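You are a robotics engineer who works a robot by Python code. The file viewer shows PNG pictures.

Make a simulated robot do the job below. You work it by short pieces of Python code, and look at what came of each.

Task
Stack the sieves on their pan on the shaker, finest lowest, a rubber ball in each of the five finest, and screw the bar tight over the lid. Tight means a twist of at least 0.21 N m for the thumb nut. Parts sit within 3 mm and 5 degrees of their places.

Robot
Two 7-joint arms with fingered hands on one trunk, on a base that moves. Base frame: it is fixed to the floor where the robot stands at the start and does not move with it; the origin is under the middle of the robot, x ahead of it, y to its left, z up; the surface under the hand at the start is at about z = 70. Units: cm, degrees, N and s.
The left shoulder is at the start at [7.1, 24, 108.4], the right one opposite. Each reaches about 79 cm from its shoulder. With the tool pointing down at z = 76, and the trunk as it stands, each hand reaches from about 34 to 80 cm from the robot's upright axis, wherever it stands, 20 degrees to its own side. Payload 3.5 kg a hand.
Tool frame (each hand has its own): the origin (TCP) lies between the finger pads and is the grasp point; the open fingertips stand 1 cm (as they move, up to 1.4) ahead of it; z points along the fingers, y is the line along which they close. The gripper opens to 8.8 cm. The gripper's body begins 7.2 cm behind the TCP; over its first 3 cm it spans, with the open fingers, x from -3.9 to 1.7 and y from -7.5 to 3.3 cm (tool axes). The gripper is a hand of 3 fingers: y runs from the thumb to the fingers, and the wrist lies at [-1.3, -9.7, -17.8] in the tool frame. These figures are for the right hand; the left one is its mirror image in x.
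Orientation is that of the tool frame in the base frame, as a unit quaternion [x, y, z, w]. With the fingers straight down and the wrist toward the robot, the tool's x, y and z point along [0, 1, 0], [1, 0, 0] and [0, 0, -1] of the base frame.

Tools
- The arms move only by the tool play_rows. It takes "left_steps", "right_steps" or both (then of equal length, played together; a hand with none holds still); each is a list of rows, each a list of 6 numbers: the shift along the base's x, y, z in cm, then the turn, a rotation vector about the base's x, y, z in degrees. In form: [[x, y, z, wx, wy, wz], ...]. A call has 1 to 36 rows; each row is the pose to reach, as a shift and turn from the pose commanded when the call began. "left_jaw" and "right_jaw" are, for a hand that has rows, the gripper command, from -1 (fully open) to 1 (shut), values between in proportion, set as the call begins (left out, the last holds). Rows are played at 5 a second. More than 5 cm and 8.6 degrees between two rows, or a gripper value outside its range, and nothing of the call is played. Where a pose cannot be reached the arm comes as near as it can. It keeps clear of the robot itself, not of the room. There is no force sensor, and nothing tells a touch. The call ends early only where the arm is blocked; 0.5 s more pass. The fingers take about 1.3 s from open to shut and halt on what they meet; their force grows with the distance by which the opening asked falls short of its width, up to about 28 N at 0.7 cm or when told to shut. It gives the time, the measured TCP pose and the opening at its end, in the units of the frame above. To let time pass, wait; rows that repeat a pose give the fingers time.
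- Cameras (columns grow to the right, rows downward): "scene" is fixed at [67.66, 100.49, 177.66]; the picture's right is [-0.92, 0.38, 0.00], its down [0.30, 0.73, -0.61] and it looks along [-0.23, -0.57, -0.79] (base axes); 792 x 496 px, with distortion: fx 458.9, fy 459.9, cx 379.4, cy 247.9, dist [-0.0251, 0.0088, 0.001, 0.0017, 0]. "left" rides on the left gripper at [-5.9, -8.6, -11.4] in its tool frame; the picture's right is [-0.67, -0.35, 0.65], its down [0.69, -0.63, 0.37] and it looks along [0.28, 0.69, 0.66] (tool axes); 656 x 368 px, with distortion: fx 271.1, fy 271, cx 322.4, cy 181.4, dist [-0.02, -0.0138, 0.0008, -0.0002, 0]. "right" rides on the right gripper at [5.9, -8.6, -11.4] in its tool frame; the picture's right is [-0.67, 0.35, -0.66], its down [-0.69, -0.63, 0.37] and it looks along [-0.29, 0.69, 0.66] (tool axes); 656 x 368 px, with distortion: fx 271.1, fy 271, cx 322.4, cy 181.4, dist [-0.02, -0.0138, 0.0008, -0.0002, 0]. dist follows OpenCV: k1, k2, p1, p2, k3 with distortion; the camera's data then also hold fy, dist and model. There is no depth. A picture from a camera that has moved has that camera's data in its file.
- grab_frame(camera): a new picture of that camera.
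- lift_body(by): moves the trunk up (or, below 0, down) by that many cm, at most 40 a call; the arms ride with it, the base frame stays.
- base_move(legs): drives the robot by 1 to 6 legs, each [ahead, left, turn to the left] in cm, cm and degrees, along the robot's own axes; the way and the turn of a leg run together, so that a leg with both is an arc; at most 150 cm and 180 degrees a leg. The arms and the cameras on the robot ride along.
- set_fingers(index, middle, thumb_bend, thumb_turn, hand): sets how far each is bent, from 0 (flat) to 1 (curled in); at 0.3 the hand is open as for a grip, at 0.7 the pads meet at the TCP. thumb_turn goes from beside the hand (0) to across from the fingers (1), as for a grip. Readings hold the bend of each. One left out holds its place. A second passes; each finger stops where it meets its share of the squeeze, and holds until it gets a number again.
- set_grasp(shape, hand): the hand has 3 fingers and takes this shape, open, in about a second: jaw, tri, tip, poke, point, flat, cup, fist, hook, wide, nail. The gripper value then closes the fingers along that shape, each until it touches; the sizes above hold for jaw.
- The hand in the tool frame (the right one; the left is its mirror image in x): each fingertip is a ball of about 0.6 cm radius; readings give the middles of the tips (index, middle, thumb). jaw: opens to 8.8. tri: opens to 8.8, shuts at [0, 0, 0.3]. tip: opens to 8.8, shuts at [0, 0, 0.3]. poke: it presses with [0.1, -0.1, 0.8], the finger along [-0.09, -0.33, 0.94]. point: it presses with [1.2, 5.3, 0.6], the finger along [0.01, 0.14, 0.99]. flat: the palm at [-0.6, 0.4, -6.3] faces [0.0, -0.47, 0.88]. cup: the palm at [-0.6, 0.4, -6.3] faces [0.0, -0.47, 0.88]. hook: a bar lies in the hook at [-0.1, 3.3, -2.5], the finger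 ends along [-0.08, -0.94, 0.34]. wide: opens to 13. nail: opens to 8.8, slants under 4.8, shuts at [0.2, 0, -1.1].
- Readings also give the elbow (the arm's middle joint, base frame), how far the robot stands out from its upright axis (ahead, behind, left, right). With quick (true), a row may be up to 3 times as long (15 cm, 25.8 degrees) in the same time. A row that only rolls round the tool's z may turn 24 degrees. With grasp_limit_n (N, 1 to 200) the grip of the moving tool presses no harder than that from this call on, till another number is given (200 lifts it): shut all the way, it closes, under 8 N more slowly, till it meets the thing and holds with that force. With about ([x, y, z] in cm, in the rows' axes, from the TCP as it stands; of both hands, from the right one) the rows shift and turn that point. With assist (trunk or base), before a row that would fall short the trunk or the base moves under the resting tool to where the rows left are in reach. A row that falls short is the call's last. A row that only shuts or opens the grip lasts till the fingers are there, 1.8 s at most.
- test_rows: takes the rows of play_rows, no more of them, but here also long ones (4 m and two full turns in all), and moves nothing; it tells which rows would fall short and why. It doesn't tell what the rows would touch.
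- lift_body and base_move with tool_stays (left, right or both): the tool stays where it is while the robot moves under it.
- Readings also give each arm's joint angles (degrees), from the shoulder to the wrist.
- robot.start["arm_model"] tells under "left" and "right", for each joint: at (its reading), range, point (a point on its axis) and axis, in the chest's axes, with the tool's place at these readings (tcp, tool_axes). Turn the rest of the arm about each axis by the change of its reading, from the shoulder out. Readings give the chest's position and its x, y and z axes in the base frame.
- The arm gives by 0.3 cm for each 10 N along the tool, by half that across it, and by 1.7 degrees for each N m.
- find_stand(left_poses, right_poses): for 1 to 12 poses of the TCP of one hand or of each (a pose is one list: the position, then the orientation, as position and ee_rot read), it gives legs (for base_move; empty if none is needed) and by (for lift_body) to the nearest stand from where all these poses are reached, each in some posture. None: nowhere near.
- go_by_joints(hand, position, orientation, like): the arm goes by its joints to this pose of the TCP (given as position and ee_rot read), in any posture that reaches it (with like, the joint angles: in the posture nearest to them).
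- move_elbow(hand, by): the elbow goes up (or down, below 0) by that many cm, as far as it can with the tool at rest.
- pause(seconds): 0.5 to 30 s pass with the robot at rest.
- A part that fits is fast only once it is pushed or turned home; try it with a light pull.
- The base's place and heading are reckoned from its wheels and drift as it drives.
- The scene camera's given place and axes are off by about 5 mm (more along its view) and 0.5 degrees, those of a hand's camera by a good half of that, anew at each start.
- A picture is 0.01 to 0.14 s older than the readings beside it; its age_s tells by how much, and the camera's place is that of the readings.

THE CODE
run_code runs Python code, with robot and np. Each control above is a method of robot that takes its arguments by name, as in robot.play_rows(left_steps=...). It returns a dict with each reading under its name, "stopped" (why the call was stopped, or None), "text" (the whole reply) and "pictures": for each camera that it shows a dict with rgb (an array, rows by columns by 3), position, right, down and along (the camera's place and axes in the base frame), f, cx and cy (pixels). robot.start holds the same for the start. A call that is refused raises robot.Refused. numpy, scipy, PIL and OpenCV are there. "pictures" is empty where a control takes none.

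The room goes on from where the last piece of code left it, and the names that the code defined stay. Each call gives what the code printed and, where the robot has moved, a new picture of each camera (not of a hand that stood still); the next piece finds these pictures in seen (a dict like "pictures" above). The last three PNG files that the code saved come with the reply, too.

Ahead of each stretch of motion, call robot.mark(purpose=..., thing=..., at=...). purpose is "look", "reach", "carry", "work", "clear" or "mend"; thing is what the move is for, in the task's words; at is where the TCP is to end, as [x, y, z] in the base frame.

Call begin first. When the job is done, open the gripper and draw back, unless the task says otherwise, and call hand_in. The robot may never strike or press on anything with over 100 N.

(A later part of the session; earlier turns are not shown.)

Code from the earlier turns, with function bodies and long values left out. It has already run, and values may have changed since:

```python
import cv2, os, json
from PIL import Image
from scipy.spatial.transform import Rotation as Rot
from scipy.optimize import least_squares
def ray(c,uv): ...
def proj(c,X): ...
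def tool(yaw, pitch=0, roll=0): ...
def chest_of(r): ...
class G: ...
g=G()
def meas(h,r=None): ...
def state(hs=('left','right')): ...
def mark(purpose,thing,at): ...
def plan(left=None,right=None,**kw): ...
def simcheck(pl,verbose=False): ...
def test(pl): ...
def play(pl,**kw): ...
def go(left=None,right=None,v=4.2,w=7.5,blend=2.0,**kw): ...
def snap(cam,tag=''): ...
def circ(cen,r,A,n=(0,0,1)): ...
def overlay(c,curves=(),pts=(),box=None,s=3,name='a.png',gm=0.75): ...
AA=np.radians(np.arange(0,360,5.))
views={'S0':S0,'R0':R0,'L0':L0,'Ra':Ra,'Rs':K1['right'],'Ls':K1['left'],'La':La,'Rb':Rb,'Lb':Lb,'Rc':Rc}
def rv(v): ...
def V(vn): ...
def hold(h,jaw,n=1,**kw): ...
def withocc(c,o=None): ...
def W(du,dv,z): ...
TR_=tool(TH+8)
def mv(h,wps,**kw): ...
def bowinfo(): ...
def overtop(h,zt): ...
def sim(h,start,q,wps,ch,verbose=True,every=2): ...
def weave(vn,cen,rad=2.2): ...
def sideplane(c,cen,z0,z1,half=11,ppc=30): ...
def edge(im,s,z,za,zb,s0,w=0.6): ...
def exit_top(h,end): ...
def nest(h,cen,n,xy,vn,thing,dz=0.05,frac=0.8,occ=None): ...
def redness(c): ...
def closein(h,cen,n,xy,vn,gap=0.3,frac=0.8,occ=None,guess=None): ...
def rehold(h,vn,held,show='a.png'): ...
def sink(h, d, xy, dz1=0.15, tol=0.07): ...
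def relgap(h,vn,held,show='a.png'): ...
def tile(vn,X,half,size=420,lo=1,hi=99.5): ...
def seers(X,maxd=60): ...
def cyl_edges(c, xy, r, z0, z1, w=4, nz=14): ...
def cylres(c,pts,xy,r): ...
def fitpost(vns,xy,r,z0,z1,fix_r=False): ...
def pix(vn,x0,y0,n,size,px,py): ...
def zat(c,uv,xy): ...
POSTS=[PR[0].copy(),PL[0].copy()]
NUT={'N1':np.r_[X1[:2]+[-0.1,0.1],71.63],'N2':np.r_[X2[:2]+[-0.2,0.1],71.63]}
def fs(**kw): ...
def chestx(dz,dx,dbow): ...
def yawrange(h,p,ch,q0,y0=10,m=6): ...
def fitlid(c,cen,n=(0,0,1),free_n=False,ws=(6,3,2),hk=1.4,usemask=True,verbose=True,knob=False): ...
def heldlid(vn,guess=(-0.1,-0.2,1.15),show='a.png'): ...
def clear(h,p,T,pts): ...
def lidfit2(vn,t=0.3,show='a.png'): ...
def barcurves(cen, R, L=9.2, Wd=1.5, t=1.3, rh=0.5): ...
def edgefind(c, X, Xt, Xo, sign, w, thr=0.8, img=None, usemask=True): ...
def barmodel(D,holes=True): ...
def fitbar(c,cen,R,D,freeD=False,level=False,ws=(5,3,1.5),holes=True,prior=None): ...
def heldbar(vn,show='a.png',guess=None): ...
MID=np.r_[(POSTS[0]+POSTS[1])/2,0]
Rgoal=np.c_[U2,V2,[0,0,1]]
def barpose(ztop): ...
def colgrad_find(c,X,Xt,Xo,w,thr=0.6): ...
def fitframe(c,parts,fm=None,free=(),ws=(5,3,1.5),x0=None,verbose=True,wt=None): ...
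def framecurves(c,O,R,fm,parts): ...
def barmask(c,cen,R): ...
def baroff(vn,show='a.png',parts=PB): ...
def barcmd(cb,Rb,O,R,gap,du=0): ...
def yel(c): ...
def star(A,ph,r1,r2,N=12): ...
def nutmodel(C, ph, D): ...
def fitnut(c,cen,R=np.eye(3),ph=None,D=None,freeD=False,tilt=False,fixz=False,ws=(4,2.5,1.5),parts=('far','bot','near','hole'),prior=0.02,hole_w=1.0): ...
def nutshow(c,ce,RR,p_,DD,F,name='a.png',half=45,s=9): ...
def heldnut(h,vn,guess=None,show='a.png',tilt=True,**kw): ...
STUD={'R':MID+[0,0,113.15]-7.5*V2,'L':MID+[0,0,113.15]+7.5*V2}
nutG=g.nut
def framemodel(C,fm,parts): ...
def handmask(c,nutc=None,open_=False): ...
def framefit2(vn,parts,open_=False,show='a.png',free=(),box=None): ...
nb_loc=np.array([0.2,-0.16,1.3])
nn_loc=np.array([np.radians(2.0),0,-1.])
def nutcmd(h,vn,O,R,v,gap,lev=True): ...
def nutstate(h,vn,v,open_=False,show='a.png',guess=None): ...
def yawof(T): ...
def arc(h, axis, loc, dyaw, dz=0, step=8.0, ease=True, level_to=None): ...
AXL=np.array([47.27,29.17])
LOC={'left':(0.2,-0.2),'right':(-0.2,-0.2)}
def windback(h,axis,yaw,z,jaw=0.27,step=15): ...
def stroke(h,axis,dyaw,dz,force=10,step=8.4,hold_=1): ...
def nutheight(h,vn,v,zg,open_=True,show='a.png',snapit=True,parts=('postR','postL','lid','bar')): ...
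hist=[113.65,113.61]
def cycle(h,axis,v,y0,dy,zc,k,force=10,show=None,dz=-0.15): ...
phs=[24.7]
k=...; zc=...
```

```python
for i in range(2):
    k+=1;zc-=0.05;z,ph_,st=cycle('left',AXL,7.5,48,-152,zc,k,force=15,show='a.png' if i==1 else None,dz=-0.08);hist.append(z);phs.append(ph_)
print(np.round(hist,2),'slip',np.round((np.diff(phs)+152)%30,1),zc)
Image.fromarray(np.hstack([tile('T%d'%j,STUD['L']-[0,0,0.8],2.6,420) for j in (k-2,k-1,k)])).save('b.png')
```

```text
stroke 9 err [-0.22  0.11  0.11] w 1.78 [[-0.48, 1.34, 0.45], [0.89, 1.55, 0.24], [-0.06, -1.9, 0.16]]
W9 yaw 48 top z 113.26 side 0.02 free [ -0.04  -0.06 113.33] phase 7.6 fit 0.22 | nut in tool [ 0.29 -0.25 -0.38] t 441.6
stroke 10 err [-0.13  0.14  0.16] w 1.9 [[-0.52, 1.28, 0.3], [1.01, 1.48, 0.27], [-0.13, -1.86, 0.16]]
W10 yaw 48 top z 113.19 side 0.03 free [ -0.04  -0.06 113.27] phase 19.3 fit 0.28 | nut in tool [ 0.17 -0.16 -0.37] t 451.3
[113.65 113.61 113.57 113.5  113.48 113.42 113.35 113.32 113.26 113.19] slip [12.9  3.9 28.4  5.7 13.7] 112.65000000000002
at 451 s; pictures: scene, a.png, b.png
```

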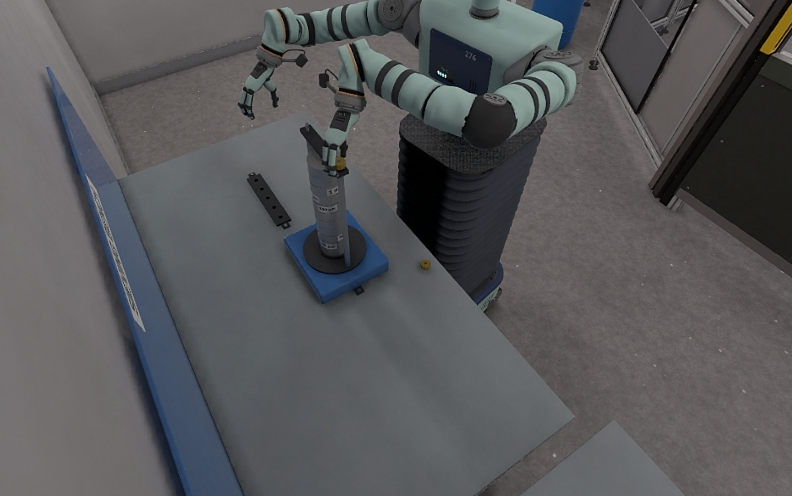

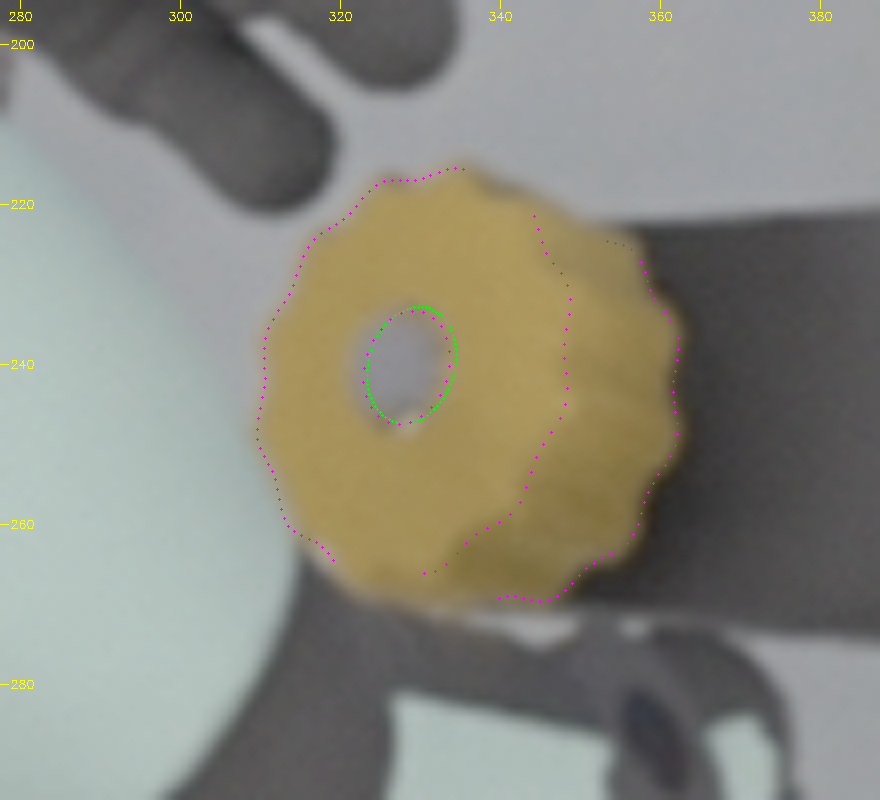

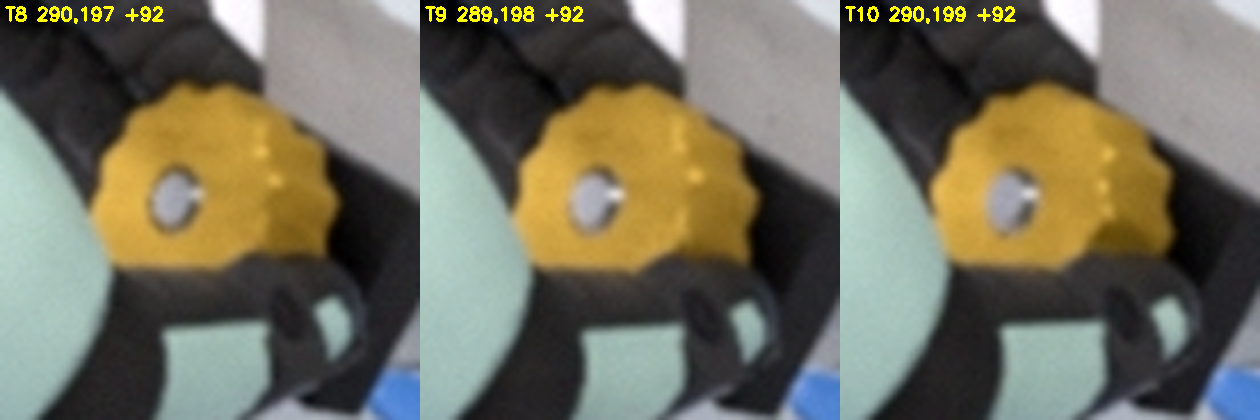

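```python
def yawerr(vn):
    c=views[vn];return np.degrees(Rot.from_matrix(V(vn)['tp'][1]@c['cmd'][1].T).as_rotvec())[2],np.degrees(Rot.from_matrix(c['tcp'][1]@c['cmd'][1].T).as_rotvec())[2]
print([np.round(yawerr('T%d'%j),2).tolist() for j in range(3,k+1)])
k+=1;stroke('left',AXL,-152,-0.08,15);views['T%d'%k]=snap('left','T');state(['left']);print(np.round(yawerr('T%d'%k),2),g.last['left_fingertips'])
Image.fromarray(np.hstack([tile('T%d'%j,STUD['L']-[0,0,0.8],2.6,420) for j in (k-2,k-1,k)])).save('b.png')
```

```text
[[-0.06, -0.01], [-0.0, -0.02], [0.25, 0.22], [0.23, 0.22], [0.13, 0.11], [0.22, 0.22], [0.09, 0.11], [0.22, 0.22]]
left [ 46.63  29.02 112.72] w 1.81 q [  80.   24.  -35.   68.  148. -131.  -16.] elb [ 26.  47. 119.]  err [-0.4  -0.    0.15] [-0.58 -0.04 -0.02]
t 456.9 chest [1.67, 10.11, 121.86] base [2.41, 9.93, 20.6]
[-0.02 -0.02] [[-0.61, 1.14, 0.26], [1.03, 1.32, 0.32], [-1.06, -1.2, 0.09]]
at 457 s; pictures: scene, left, b.png
```

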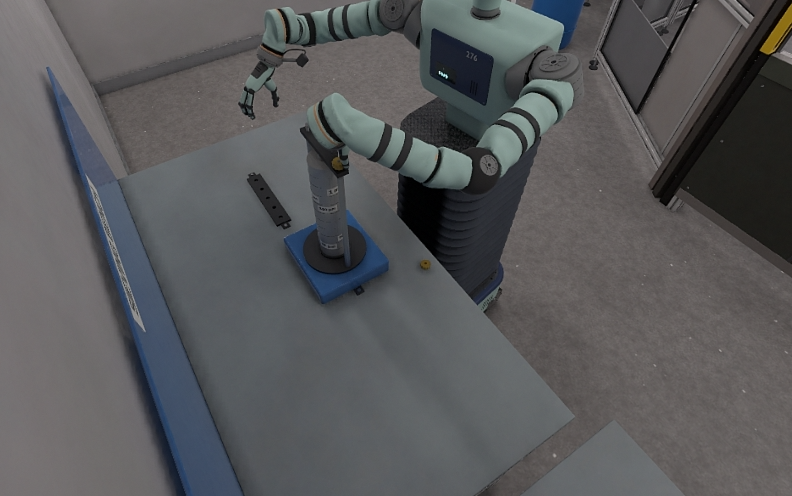

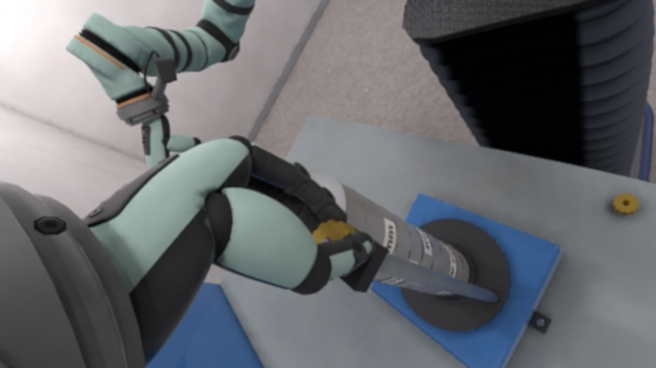

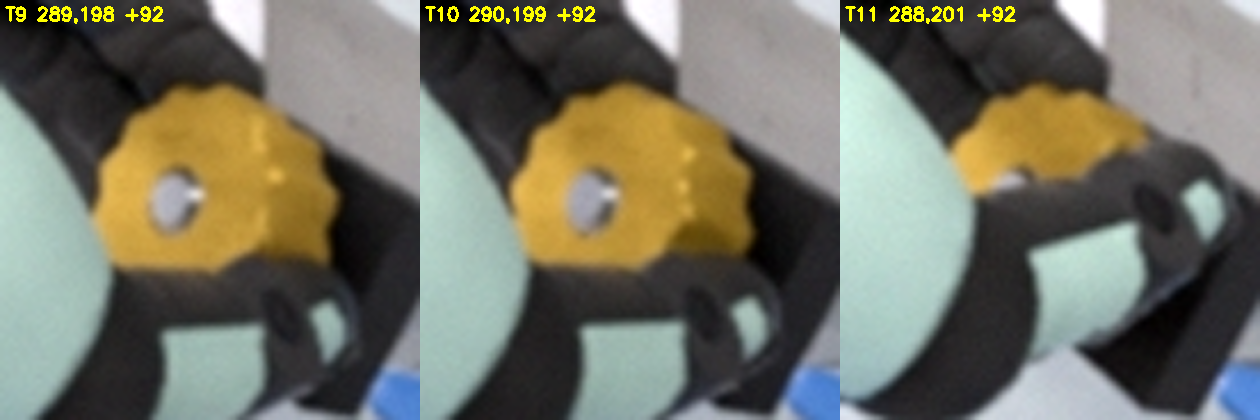

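```python
print(g.last['left_bend'])
mark('clear','thumb nut',g.cmd['left'][0]+[0,0,4]);hold('left',0.2);views['U11']=snap('left','U');state(['left'])
def camdelta(va,vb):
    # hand motion between two pictures, from the static background (known depths: table plane, floor)
    a,b=V(va),V(vb);ga=cv2.GaussianBlur(a['rgb'].mean(2).astype(np.float32),(0,0),1.0);gb=cv2.GaussianBlur(b['rgb'].mean(2).astype(np.float32),(0,0),1.0)
    m=handmask(a,open_=True)|handmask(b,open_=True)|handmask(a);m=m if a['cam']=='right' else np.roll(m[:,::-1],-10,1);m=cv2.dilate(m,np.ones((21,21),np.uint8))
    u8=lambda x:np.clip(x*1.5,0,255).astype(np.uint8)
    P=cv2.goodFeaturesToTrack(u8(ga),300,0.01,6,mask=(1-m).astype(np.uint8));Q,st,_=cv2.calcOpticalFlowPyrLK(u8(ga),u8(gb),P,None,winSize=(15,15));P=P[st[:,0]>0,0];Q=Q[st[:,0]>0,0]
    d=ray(a,P);t=np.where(d[:,2]<-0.1,(72-a['position'][2])/np.minimum(d[:,2],-0.1),150);X=a['position']+t[:,None]*d
    uv_=(X-MID)@Rgoal;off=(uv_[:,0]<-27)|(np.abs(uv_[:,1])>65)|(d[:,2]>-0.1);X[off]=a['position']+150*d[off]
    for cxy,r,zt in [(MID[:2],4.0,108.7),(POSTS[0],0.75,110),(POSTS[1],0.75,110)]:
        f=a['position'][:2]-cxy;A=(d[:,:2]**2).sum(1);B=2*d[:,:2]@f;Dd=B*B-4*A*(f@f-(r+0.3)**2);tt=(-B-np.sqrt(np.maximum(Dd,0)))/(2*A);Y=a['position']+tt[:,None]*d;hit=(Dd>0)&(tt>0)&(Y[:,2]<zt+3)&(Y[:,2]>76);X[hit]=Y[hit]
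    p,T=a['tp']
    def res(x):return (proj(a,p+(X-p-x[:3])@rv(x[3:]))-Q).ravel()
    s=least_squares(res,np.zeros(6),loss='cauchy',f_scale=0.2);print(va,'->',vb,'shift',s.x[:3],'turn',s.x[3:],'n',len(P),'med %.2f'%np.median(np.abs(s.fun)));return s.x
camdelta('T11','U11');camdelta('T10','U11');camdelta('T9','U11')
nutheight('left','U11',7.5,113.0,snapit=False)
```

```text
[0.67, 0.63, 0.62, 0.95]
left w 5.15 [[-0.49, 3.15, 0.38], [1.02, 3.16, 0.35], [0.01, -3.4, 0.17]] [0.47, 0.47, 0.47, 0.99] t 458.4
left [ 47.09  29.13 112.74] w 5.15 q [  80.   24.  -35.   68.  149. -131.  -16.] elb [ 26.  48. 119.]  err [0.06 0.11 0.17] [-0.11  0.01  0.11]
t 458.4 chest [2.08, 10.0, 121.79] base [2.43, 9.93, 20.6]
T11 -> U11 shift [0.33 0.15 0.24] turn [0.29 0.15 0.13] n 182 med 0.28
T10 -> U11 shift [ 0.27  0.01 -0.02] turn [ 0.23  0.08 -0.09] n 156 med 0.44
T9 -> U11 shift [ 0.2  -0.08 -0.05] turn [ 0.26 -0.15 -0.24] n 173 med 0.45
U11 yaw -104 top z 113.06 side 0.01 free [ -0.07   0.32 113.43] phase 27.8 fit 0.23 | nut in tool [ 0.12 -0.04 -0.14] t 458.4
at 458 s; pictures: scene, left, a.png
```

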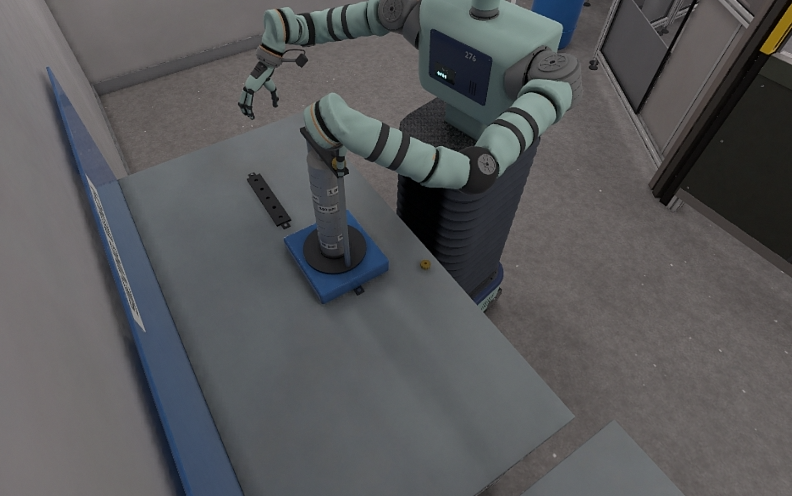

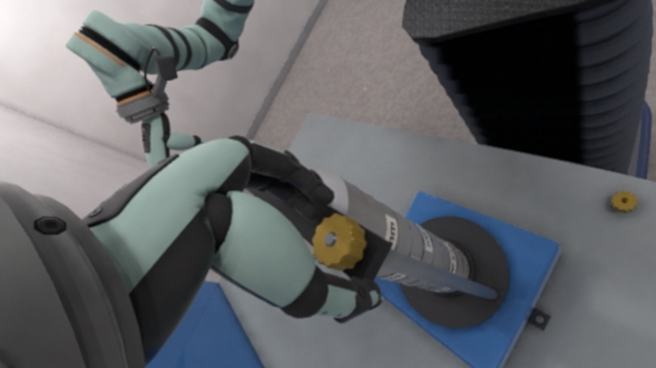

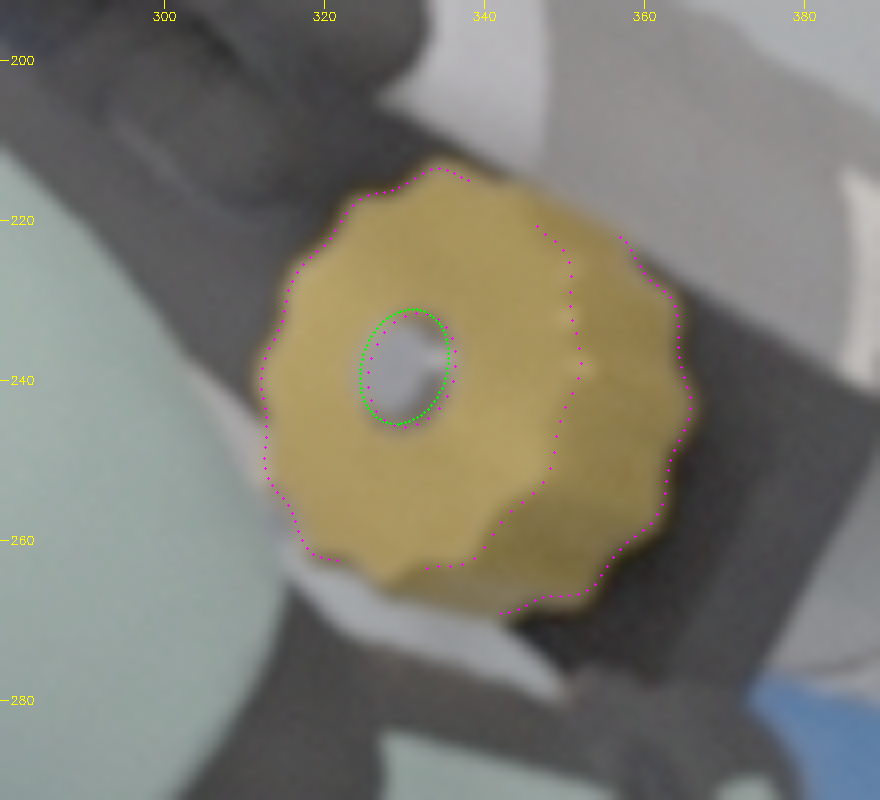

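```python
ch=chest_of(g.last);p0,T0=g.cmd['left'];print({k_:v for k_,v in g.last.items() if 'stand' in k_})
c=withocc(V('U11'),np.zeros((368,656),np.uint8));o=fitnut(c,NUT['N1'],fixz=True);print('N1 from here',o[0])
Tn1=tool(-60);pgn1=np.r_[25.52,34.22,75.2]
wL=[(p0+[0,0,3],None,2),(W(-2,16,114),tool(-85)),(np.array([38.,43,100]),tool(-65)),(pgn1+[2.5,2,6],Tn1),(pgn1,Tn1,2.5)]
pl=plan(left=wL);simcheck(pl,True);print(test(pl))
q=sim('left',g.cmd['left'],g.last['left_joint angles'],wL,ch,verbose=False)
Ts=tool(45);ph=STUD['R']+[0,0,1.57+0.9+0]-Ts@nutG[0]
wC=[(pgn1-[0,0,1],None,2),(pgn1+[5,5,9],tool(-45)),(np.array([39.,43,101]),tool(-10)),(W(-2.5,15,116.5),tool(15)),(W(-1,0,117.5),tool(35)),(ph+[-0.3,1,1.8],Ts),(ph,Ts,1.5)]
sim('left',(pgn1-[0,0,3.9],Tn1),q,wC,ch)
```

```text
{'stands out': [60.4, 25.6, 34.1, 57.1]}
N1 from here [25.43 34.28 71.63]
[ 47.  29. 113.] [  80.   25.  -35.   67.  149. -132.  -16.] [ 26.  47. 119.] [  3.  111.7] 0.0
[ 47.   29.2 114.4] [  82.   25.  -35.   67.  151. -132.  -15.] [ 26.  47. 120.] [  3.1 113.1] 0.0
[ 46.3  30.8 115.1] [  81.   29.  -35.   70.  151. -131.  -12.] [ 25.  49. 120.] [  2.1 113.8] 0.0
[ 45.2  33.8 114.7] [  76.   34.  -33.   77.  148. -127.   -9.] [ 23.  52. 119.] [  0.7 112.8] 0.0
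[ 43.8  36.7 113.4] [  71.   39.  -30.   83.  145. -124.   -6.] [ 21.  54. 117.] [  1.8 111.2] 0.0
[ 42.4  38.7 110.6] [  64.   42.  -27.   89.  139. -120.   -5.] [ 18.  56. 115.] [  3.5 108.7] 0.0
[ 40.9  40.1 107. ] [  56.   44.  -24.   95.  133. -116.   -5.] [ 15.  57. 112.] [  5.3 105.7] 0.0
[ 39.4  41.6 103.3] [  48.   45.  -22.  100.  127. -112.   -6.] [ 12.  58. 109.] [  7.3 102. ] 0.0
[37.8 42.3 99.7] [  40.   45.  -19.  103.  120. -109.   -7.] [  9.  57. 106.] [ 8.7 98.4] 0.0
[36.  41.6 96.2] [  33.   43.  -18.  107.  114. -106.   -8.] [  7.  57. 104.] [ 9.5 94.9] 0.0
[34.1 40.3 92.6] [  26.   41.  -18.  111.  108. -103.  -10.] [  4.  55. 101.] [10.2 91.3] 0.0
[32.2 39.1 89.1] [  20.   38.  -18.  113.  101. -101.  -13.] [ 2. 54. 99.] [11.2 87.8] 0.0
[30.3 37.8 85.6] [ 14.  35. -19. 114.  94. -98. -16.] [-1. 51. 97.] [12.5 84.3] 0.0
[28.6 36.6 82.2] [  8.  31. -20. 113.  88. -95. -21.] [-3. 49. 96.] [13.9 80.9] 0.0
[27.3 35.7 79.5] [  4.  29. -20. 112.  84. -92. -25.] [-5. 48. 95.] [15.  78.2] 0.0
[26.4 34.9 77.3] [  2.  27. -21. 110.  81. -89. -29.] [-6. 46. 94.] [15.8 76. ] 0.0
[25.7 34.4 75.7] [ -0.  26. -21. 109.  78. -87. -32.] [-7. 45. 94.] [16.4 74.4] 0.0
[25.5 34.2 75.2] [ -1.  25. -21. 108.  78. -86. -33.] [-7. 45. 94.] [16.7 73.9] 0.0
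left rows 18 post clr 0.7@3 zmin 73.9 err 0.0 margin 13 q [ -1.  25. -21. 108.  78. -86. -33.] elb [-7. 45. 94.]
True
rows 18 clr 0.7 err 0.0 margin 13
[25.5 34.2 71.8] [ -1.  23. -21. 101.  75. -82. -41.] [-7. 44. 93.] [16.7 70.5] 0.0
[26.5 35.2 76.1] [  0.  25. -20. 109.  78. -87. -30.] [-6. 45. 94.] [15.5 74.8] 0.0
[29.8 38.4 82.7] [  6.  29. -15. 115.  81. -92. -13.] [-4. 48. 95.] [12.5 81.4] 0.0
[33.4 40.5 89.8] [ 14.  32. -12. 120.  81. -99.  11.] [-0. 51. 97.] [10.3 88.5] 0.0
[37.  42.1 97. ] [  25.   35.  -12.  122.   82. -108.   37.] [ 5. 53. 99.] [10.  93.5] 0.0
[ 39.9  41.6 104.1] [  40.   38.  -16.  122.   87. -120.   65.] [ 11.  55. 104.] [ 9.6 98.3] 0.0
[ 42.1  38.4 111.6] [  59.   41.  -27.  120.   99. -134.   97.] [ 17.  56. 112.] [  7.3 106.2] 0.0
[ 44.3  33.4 116.6] [  79.   40.  -41.  113.  109. -140.  123.] [ 22.  54. 121.] [  4.8 115. ] 0.0
[ 46.5  25.4 117.2] [  95.   30.  -56.  101.  115. -142.  145.] [ 26.  47. 127.] [  3.5 115.9] 0.0
[ 48.9  17.8 117.2] [ 107.   15.  -65.   83.  119. -141.  157.] [ 29.  38. 130.] [  4.3 115.9] 0.0
[ 50.   14.6 115.6] [ 108.    8.  -66.   73.  117. -140.  159.] [ 29.  34. 130.] [  3.5 114.3] 0.0
[ 50.1  14.4 115.3] [ 108.    7.  -66.   73.  117. -140.  159.] [ 29.  34. 129.] [  3.5 114. ] 0.0
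rows 22 clr 3.1 err 0.0 margin 13
at 458 s; pictures: scene
```

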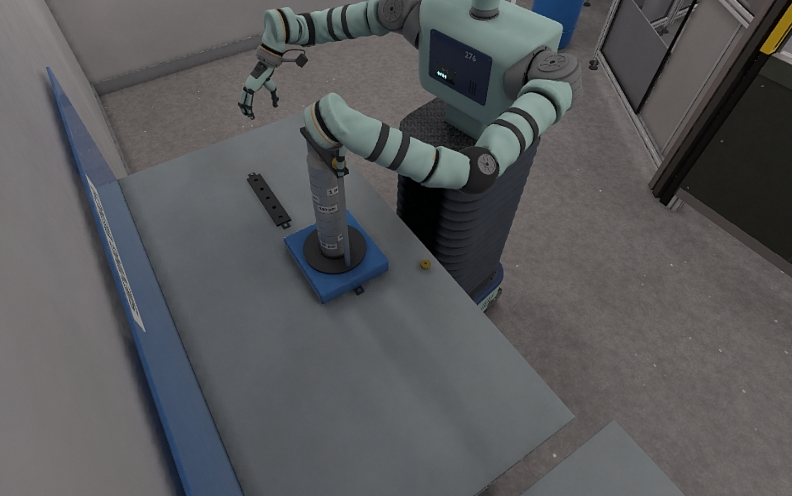

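```python
wL=[(p0+[0,0,3.8],None,2),(W(-2,15,116),tool(-85)),(np.array([38.5,43.5,101]),tool(-65)),(pgn1+[2.5,2,6],Tn1),(pgn1,Tn1,2.5)]
mark('reach','thumb nut',np.r_[pgn1[:2],71.25]);mv('left',wL);state(['left'])
views['L_N1']=snap('left','L_N1');c=withocc(V('L_N1'),np.zeros((368,656),np.uint8));o=fitnut(c,np.r_[25.5,34.22,71.6],fixz=True);print(o[0],o[5]);o2=fitnut(c,o[0]);print(o2[0]);nutshow(c,*o[:5]);
```

```text
left rows 19 post clr 1.7@4 zmin 73.9 err 0.0 margin 12 q [ -1.  26. -22. 108.  78. -86. -33.] elb [-7. 45. 94.]
left [25.56 34.2  75.22] w 5.07 q [ -1.  26. -22. 109.  77. -86. -32.] elb [-7. 45. 94.]  err [ 0.04 -0.02  0.02] [ 0.14 -0.08 -0.09]
t 463.1 chest [1.87, 10.03, 121.69] base [2.42, 9.93, 20.6]
[25.49 34.29 71.6 ] 0.2093552657693667
[25.49 34.29 71.61]
at 463 s; pictures: scene, left, a.png
```

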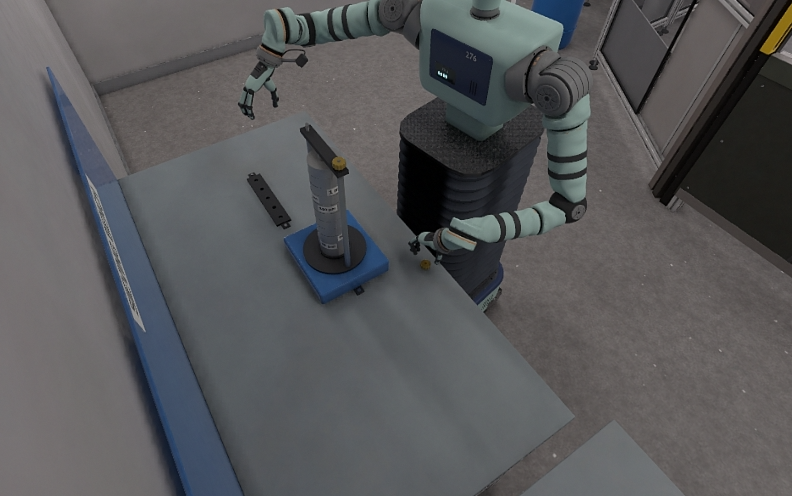

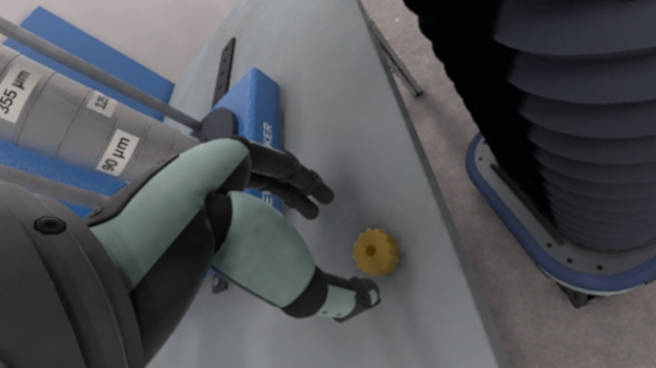

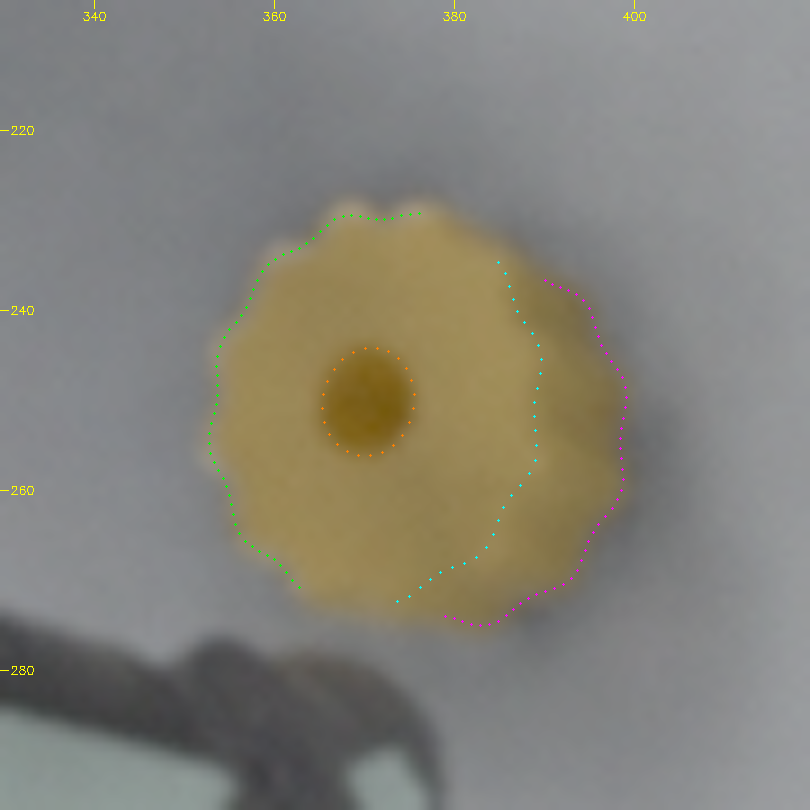

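```python
pn=np.r_[25.49,34.29,71.26]-Tn1@np.array([0.2,-0.17,0])
go(left=[(pn+[0,0,1.2],Tn1,1.0),(pn,Tn1,0.5)],blend=1);state(['left'])
r=hold('left',1,grasp_limit_n=10);views['G_N1']=snap('left','G_N1');o=heldnut('left','G_N1',tilt=False,show=None);o=heldnut('left','G_N1',show=None)
assert 1.7<r['left_width']<2.7
Ts=tool(45)@rv(np.array([0,1.5,0]));print(np.degrees((Ts@nn_loc)[:2]))
if abs(np.degrees(np.linalg.norm((Ts@nn_loc)[:2])))>2:Ts=tool(45)@rv(np.array([0,-1.5,0]))
ph=STUD['R']+[0,0,0.8]-Ts@nb_loc;mark('carry','thumb nut',ph-[0,0,1.9])
wC=[(pn+[0,0,3],None,2),(pgn1+[5,5,9],tool(-45)),(np.array([39.,43,101]),tool(-10)),(W(-2.5,15,117),tool(15)),(W(-1,0,117.5),tool(35)),(ph+[-0.3,1,1.8],Ts),(ph,Ts,1.5)]
mv('left',wC);state(['left']);print(g.last['left_fingertips']);views['HM']=snap('left','HM')
o=heldnut('left','HM',tilt=False,show=None);o=heldnut('left','HM',show='b.png')
O,R=framefit2('HM',['postR','postL','upR','lid','bar'],box=(230,130,520,368))
p,T=V('HM')['tp'];print('nut bottom - stud tip',R.T@(p+T@nb_loc-O)-[0,-7.5,113.15])
```

```text
left [25.27 34.01 71.37] w 5.07 q [ -2.  22. -22. 102.  74. -81. -41.] elb [-7. 43. 93.]  err [-0.13 -0.03  0.11] [ 0.17 -0.19 -0.09]
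t 464.6 chest [1.8, 10.01, 121.82] base [2.42, 9.93, 20.6]
left w 2.35 [[-0.5, 1.59, 0.37], [0.84, 1.61, 0.29], [-0.02, -1.99, 0.18]] [0.62, 0.61, 0.58, 1.0] t 466.3
G_N1 nut [25.49 34.24 71.51] tilt [-0.14 -0.15] tool [ 0.2  -0.11 -0.07] [ 0. -0.] phase tool 4.3 world 4.2 0.19 [46, 32, 8, 19]
G_N1 nut [25.5  34.25 71.51] tilt [0.56 1.23] tool [ 0.21 -0.11 -0.07] [ 1.29 -0.85] phase tool 3.6 world 3.4 0.18 [45, 33, 7, 19]
[-0.35  0.35]
left rows 22 post clr 3.3@15 zmin 70.4 err 0.0 margin 15 q [ 108.    6.  -67.   70.  117. -141.  157.] elb [ 29.  33. 129.]
left [ 50.14  14.43 115.37] w 2.01 q [ 115.    8.  -75.   72.  120. -129.  153.] elb [ 28.  33. 133.]  err [0.06 0.04 0.13] [ 0.06 -0.16 -0.18]
t 471.7 chest [2.09, 9.96, 121.73] base [2.42, 9.93, 20.6]
[[-0.51, 1.38, 0.32], [0.96, 1.57, 0.43], [0.03, -1.86, 0.23]]
HM nut [ 49.8   14.5  115.45] tilt [ 0.81 -1.13] tool [ 0.28 -0.18 -0.09] [-0. -0.] phase tool 1.4 world 16.3 0.19 [44, 30, 7, 24]
HM nut [ 49.78  14.45 115.54] tilt [0.43 0.73] tool [ 0.26 -0.24 -0.18] [1.58 1.04] phase tool 0.8 world 15.6 0.17 [43, 30, 5, 24]
frame [ 0.03  0.11 -0.12 -0.02 -0.01  0.41] sd [0.01 0.03 0.06 0.04 0.03 0.07] med 0.22 {} 90
{'postR1': 25, 'postR-1': 25, 'lid': 16, 'stuR1': 2, 'bars1': 7, 'bars-1': 7, 'bare-1': 8}
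nut bottom - stud tip [-0.05 -0.07  1.03]
at 472 s; pictures: scene, left, b.png, a.png
```

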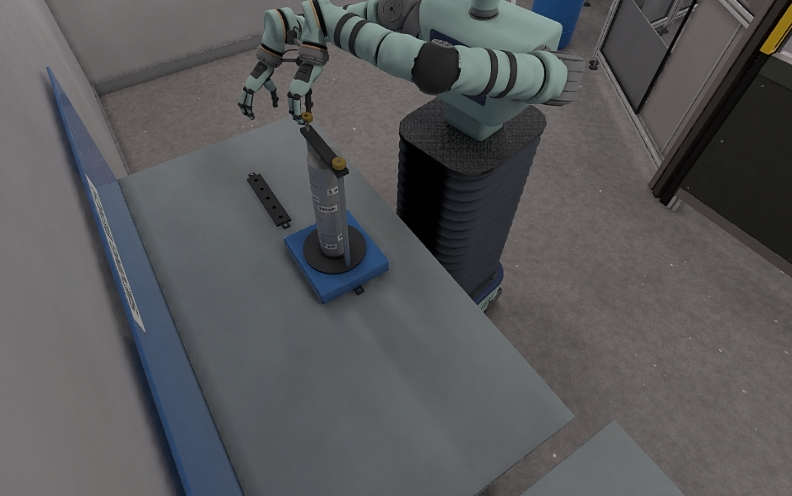

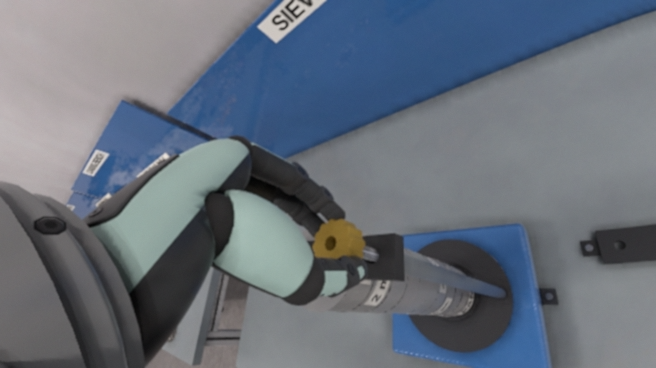

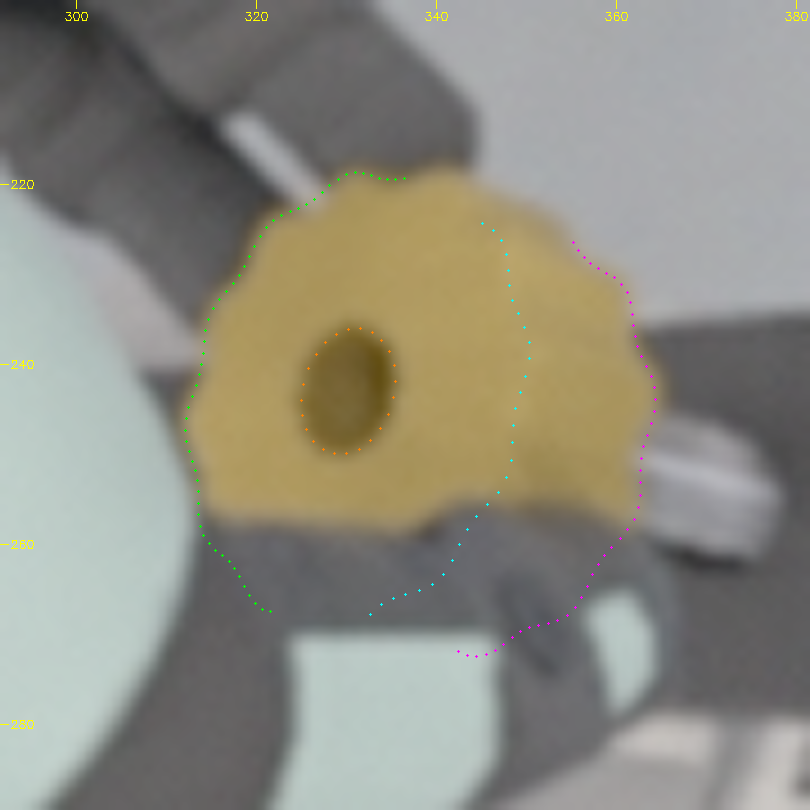

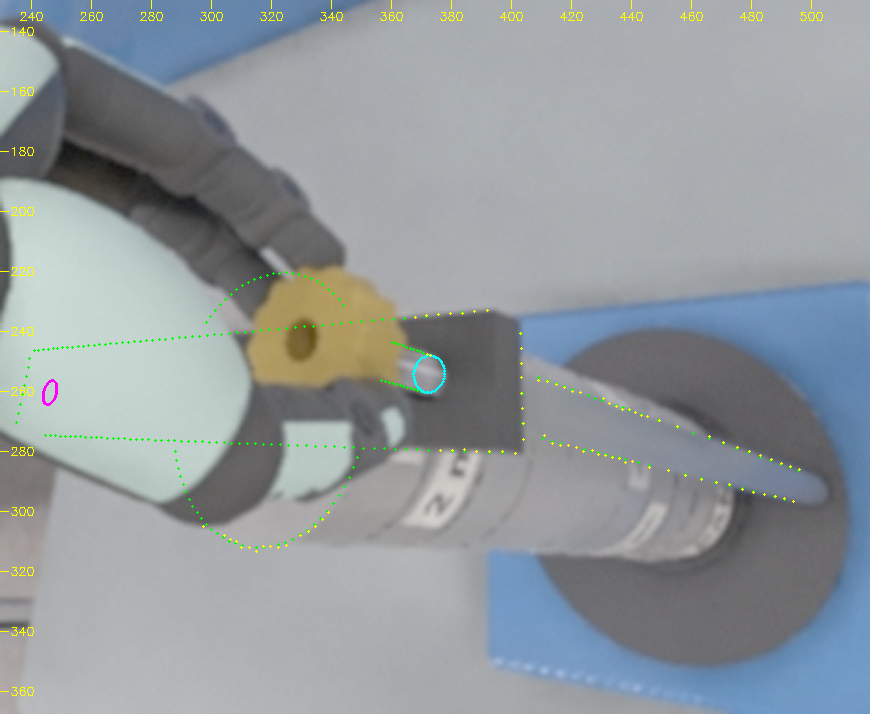

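```python
nb_loc=np.array([0.23,-0.21,1.45]);nn_loc=np.array([np.radians(0.3),np.radians(0.3),-1.])
p,T=nutcmd('left','HM',O,R,-7.5,0.28)
pl=plan(left=[(p+[0,0,0.3],T,0.25),(p,T,0.2)],right=[(W(6,-34,103),TR_)],w=1.2,blend=1,v=3);simcheck(pl);assert test(pl);play(pl);state()
views['HMb']=snap('left','HMb');o=heldnut('left','HMb',show=None)
O,R=framefit2('HMb',['postR','postL','upR','lid','bar'],show=None)
c=V('HMb');p,T=c['tp'];print('nut bottom - stud tip',R.T@(p+T@nb_loc-O)-[0,-7.5,113.15])
overlay(c,[circ(O+R@[0,-7.5,z],0.395,AA) for z in (111.31,113.15)]+[circ(p+T@nb_loc,0.39,AA)],[],(330,215,400,285),12,'a.png',gm=0.6);
```

```text
left rows 5 post clr 3.1@4 zmin 113.4 err 0.0 margin 19 q [ 114.    9.  -75.   73.  118. -128.  153.] elb [ 28.  34. 132.]
right rows 5 post clr 12.4@0 zmin 101.7 err 0.0 margin 22 q [  19.   61.    4.  114.   84. -102.   58.] elb [ 32. -32. 108.]
left [ 50.12  14.41 114.72] w 2.05 q [ 114.    9.  -76.   72.  118. -128.  154.] elb [ 28.  34. 132.]  err [-0.03 -0.09  0.07] [0.16 0.05 0.33]
right [ 60.42 -10.77 103.03] w 5.85 q [  19.   62.    4.  114.   85. -102.   58.] elb [ 32. -32. 109.]  err [ 0.04 -0.17  0.03] [-0.28  0.2   0.23]
t 473.9 chest [2.0, 9.98, 121.8] base [2.42, 9.93, 20.6]
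HMb nut [ 49.79  14.42 115.02] tilt [-0.74  2.82] tool [ 0.24 -0.28 -0.25] [3.04 1.62] phase tool 0.6 world 15.9 0.16 [43, 30, 4, 24]
frame [ 0.03  0.08 -0.09 -0.02 -0.01  0.4 ] sd [0.01 0.03 0.05 0.04 0.03 0.07] med 0.21 {} 86
{'postR1': 26, 'postR-1': 24, 'lid': 16, 'bars1': 6, 'bars-1': 6, 'bare-1': 8}
nut bottom - stud tip [-0.04 -0.05  0.26]
at 474 s; pictures: scene, right, left, a.png
```

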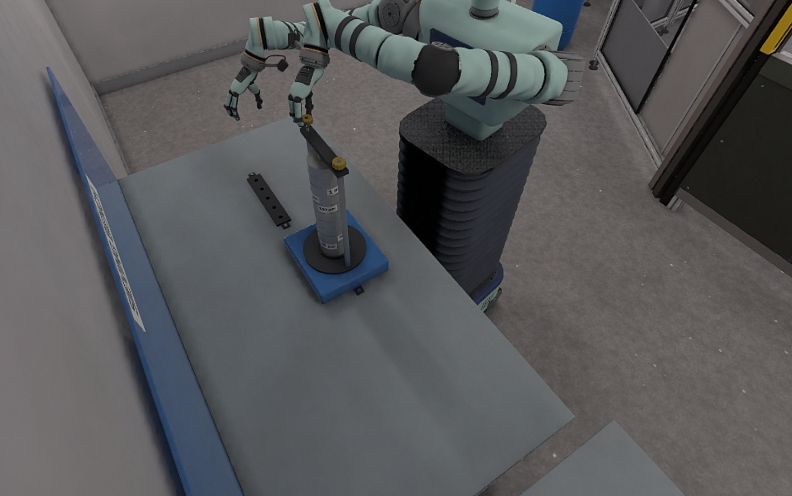

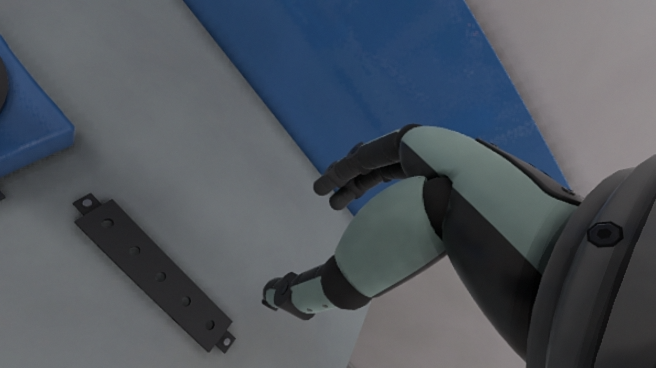

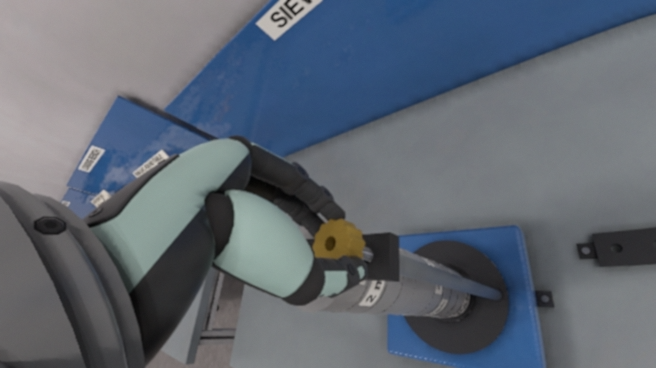

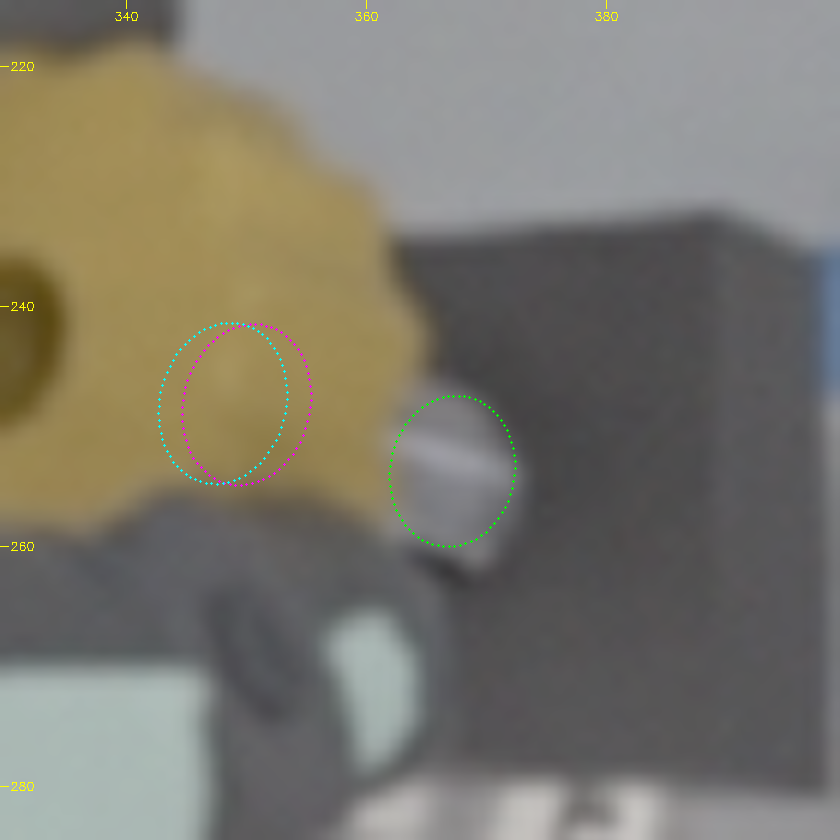

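```python
state()
print(g.cmd['left'][0],yawof(g.cmd['left'][1]),LOC, AXR if 'AXR' in globals() else None, AXL)
o,O,R=nutstate('left','HMc',-7.5)
print(O,R)
p,T=V('HMc')['tp'];print('nut in tool',T.T@(o[0]-p))
```

```text
left [ 50.12  14.41 114.72] w 2.05 q [ 114.    9.  -76.   72.  118. -128.  154.] elb [ 28.  34. 132.]  err [-0.03 -0.09  0.07] [0.16 0.05 0.33]
right [ 60.42 -10.77 103.03] w 5.85 q [  19.   62.    4.  114.   85. -102.   58.] elb [ 32. -32. 109.]  err [ 0.04 -0.17  0.03] [-0.28  0.2   0.23]
t 473.9 chest [2.0, 9.98, 121.8] base [2.42, 9.93, 20.6]
[ 50.15  14.5  114.65] 45.00074831958503 {'left': (0.2, -0.2), 'right': (-0.2, -0.2)} None [47.27 29.17]
HMc nut [ 49.79  14.44 114.99] tilt [-0.83  2.6 ] tool [ 0.26 -0.27 -0.23] [2.95 1.4 ] phase tool 0.6 world 15.8 0.14 [43, 30, 5, 24]
frame [ 0.03  0.09 -0.11 -0.01 -0.    0.38] sd [0.01 0.03 0.06 0.04 0.03 0.07] med 0.19 {} 87
{'postR1': 26, 'postR-1': 24, 'lid': 17, 'bars1': 6, 'bars-1': 6, 'bare-1': 8}
nut top in frame [ -0.11  -0.09 115.1 ] TCP in frame [  0.26  -0.14 114.87]
[48.57 21.9  -0.11] [[ 0.98 -0.18 -0.  ]
 [ 0.18  0.98  0.  ]
 [ 0.   -0.    1.  ]]
nut in tool [ 0.26 -0.27 -0.23]
at 474 s; pictures: a.png
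```

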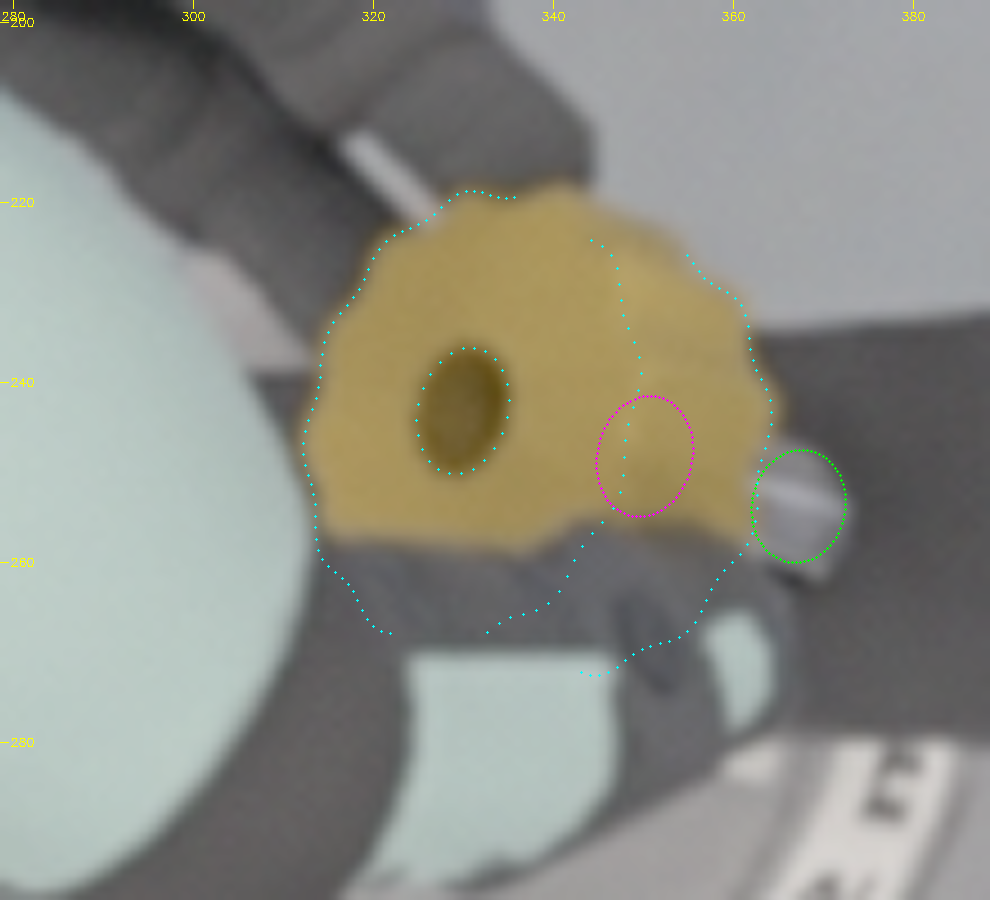

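```python
for vn in ['HMb','HMc']:
    o=heldnut('left',vn,show=None)
    O,R=framefit2(vn,['postR','postL','lid','bar'],open_=False,show=None)
    top=R.T@(o[0]-O)-[0,-7.5,0];ax=R.T@o[1][:,2];print(vn,'top',top,'axis',ax,'bottom',top-1.57*ax*np.sign(ax[2]))
```

```text
HMb nut [ 49.79  14.42 115.02] tilt [-0.74  2.82] tool [ 0.24 -0.28 -0.25] [3.04 1.62] phase tool 0.6 world 15.9 0.16 [43, 30, 4, 24]
frame [ 0.03  0.08 -0.09 -0.02 -0.01  0.4 ] sd [0.01 0.03 0.05 0.04 0.03 0.07] med 0.21 {} 86
{'postR1': 26, 'postR-1': 24, 'lid': 16, 'bars1': 6, 'bars-1': 6, 'bare-1': 8}
HMb top [ -0.11  -0.09 115.1 ] axis [-0.    0.05  1.  ] bottom [ -0.1   -0.17 113.53]
HMc nut [ 49.79  14.44 114.99] tilt [-0.83  2.6 ] tool [ 0.26 -0.27 -0.23] [2.95 1.4 ] phase tool 0.6 world 15.8 0.14 [43, 30, 5, 24]
frame [ 0.03  0.09 -0.11 -0.01 -0.    0.38] sd [0.01 0.03 0.06 0.04 0.03 0.07] med 0.19 {} 87
{'postR1': 26, 'postR-1': 24, 'lid': 17, 'bars1': 6, 'bars-1': 6, 'bare-1': 8}
HMc top [ -0.11  -0.09 115.1 ] axis [-0.01  0.05  1.  ] bottom [ -0.1   -0.16 113.53]
at 474 s; pictures: none, as the robot has not moved
```

```python
print(nb_loc,nn_loc)
for vn in ['HMb','HMc']:
  for parts in (['postR','postL','lid','bar'],['postR','postL','lid'],['postR','postL','upL','upR','lid','bar']):
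    try:
        O,R=framefit2(vn,parts,open_=False,show=None);p,T=V(vn)['tp']
        print(vn,parts,'bottom',R.T@(p+T@nb_loc-O)-[0,-7.5,113.15])
    except Exception as e:print('ERR',e)
O,R=framefit2('HMc',['postR','postL','lid','bar'],open_=False,show='a.png')
print(list(views.keys())[-40:])
```

```text
[ 0.23 -0.21  1.45] [ 0.01  0.01 -1.  ]
frame [ 0.03  0.08 -0.09 -0.02 -0.01  0.4 ] sd [0.01 0.03 0.05 0.04 0.03 0.07] med 0.21 {} 86
{'postR1': 26, 'postR-1': 24, 'lid': 16, 'bars1': 6, 'bars-1': 6, 'bare-1': 8}
HMb ['postR', 'postL', 'lid', 'bar'] bottom [-0.04 -0.05  0.26]
frame [ 0.03  0.07 -0.2  -0.01 -0.04  0.3 ] sd [0.01 0.04 0.07 0.04 0.03 0.08] med 0.20 {} 64
{'postR1': 25, 'postR-1': 23, 'lid': 16}
HMb ['postR', 'postL', 'lid'] bottom [-0.03 -0.04  0.37]
frame [ 0.03  0.08 -0.09 -0.02 -0.01  0.4 ] sd [0.01 0.03 0.05 0.04 0.03 0.07] med 0.21 {} 86
{'postR1': 26, 'postR-1': 24, 'lid': 16, 'bars1': 6, 'bars-1': 6, 'bare-1': 8}
HMb ['postR', 'postL', 'upL', 'upR', 'lid', 'bar'] bottom [-0.04 -0.05  0.26]
frame [ 0.03  0.09 -0.11 -0.01 -0.    0.38] sd [0.01 0.03 0.06 0.04 0.03 0.07] med 0.19 {} 87
{'postR1': 26, 'postR-1': 24, 'lid': 17, 'bars1': 6, 'bars-1': 6, 'bare-1': 8}
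HMc ['postR', 'postL', 'lid', 'bar'] bottom [-0.05 -0.06  0.28]
frame [ 0.04  0.11 -0.28 -0.01 -0.02  0.3 ] sd [0.01 0.04 0.07 0.04 0.03 0.08] med 0.20 {} 66
{'postR1': 26, 'postR-1': 24, 'lid': 16}
HMc ['postR', 'postL', 'lid'] bottom [-0.05 -0.07  0.44]
frame [ 0.03  0.09 -0.11 -0.01 -0.    0.38] sd [0.01 0.03 0.06 0.04 0.03 0.07] med 0.19 {} 87
{'postR1': 26, 'postR-1': 24, 'lid': 17, 'bars1': 6, 'bars-1': 6, 'bare-1': 8}
HMc ['postR', 'postL', 'upL', 'upR', 'lid', 'bar'] bottom [-0.05 -0.06  0.28]
frame [ 0.03  0.09 -0.11 -0.01 -0.    0.38] sd [0.01 0.03 0.06 0.04 0.03 0.07] med 0.19 {} 87
{'postR1': 26, 'postR-1': 24, 'lid': 17, 'bars1': 6, 'bars-1': 6, 'bare-1': 8}
['Rw8', 'H12', 'H12b', 'H12c', 'D12', 'E12', 'L_N2', 'G_N2', 'HN', 'HNb', 'DN', 'DN2', 'DN3', 'T1', 'W1', 'T2', 'W2', 'T3', 'W3', 'T4', 'W4', 'T5', 'W5', 'T6', 'W6', 'T7', 'W7', 'T8', 'W8', 'T9', 'W9', 'T10', 'W10', 'T11', 'U11', 'L_N1', 'G_N1', 'HM', 'HMb', 'HMc']
at 474 s; pictures: a.png
```

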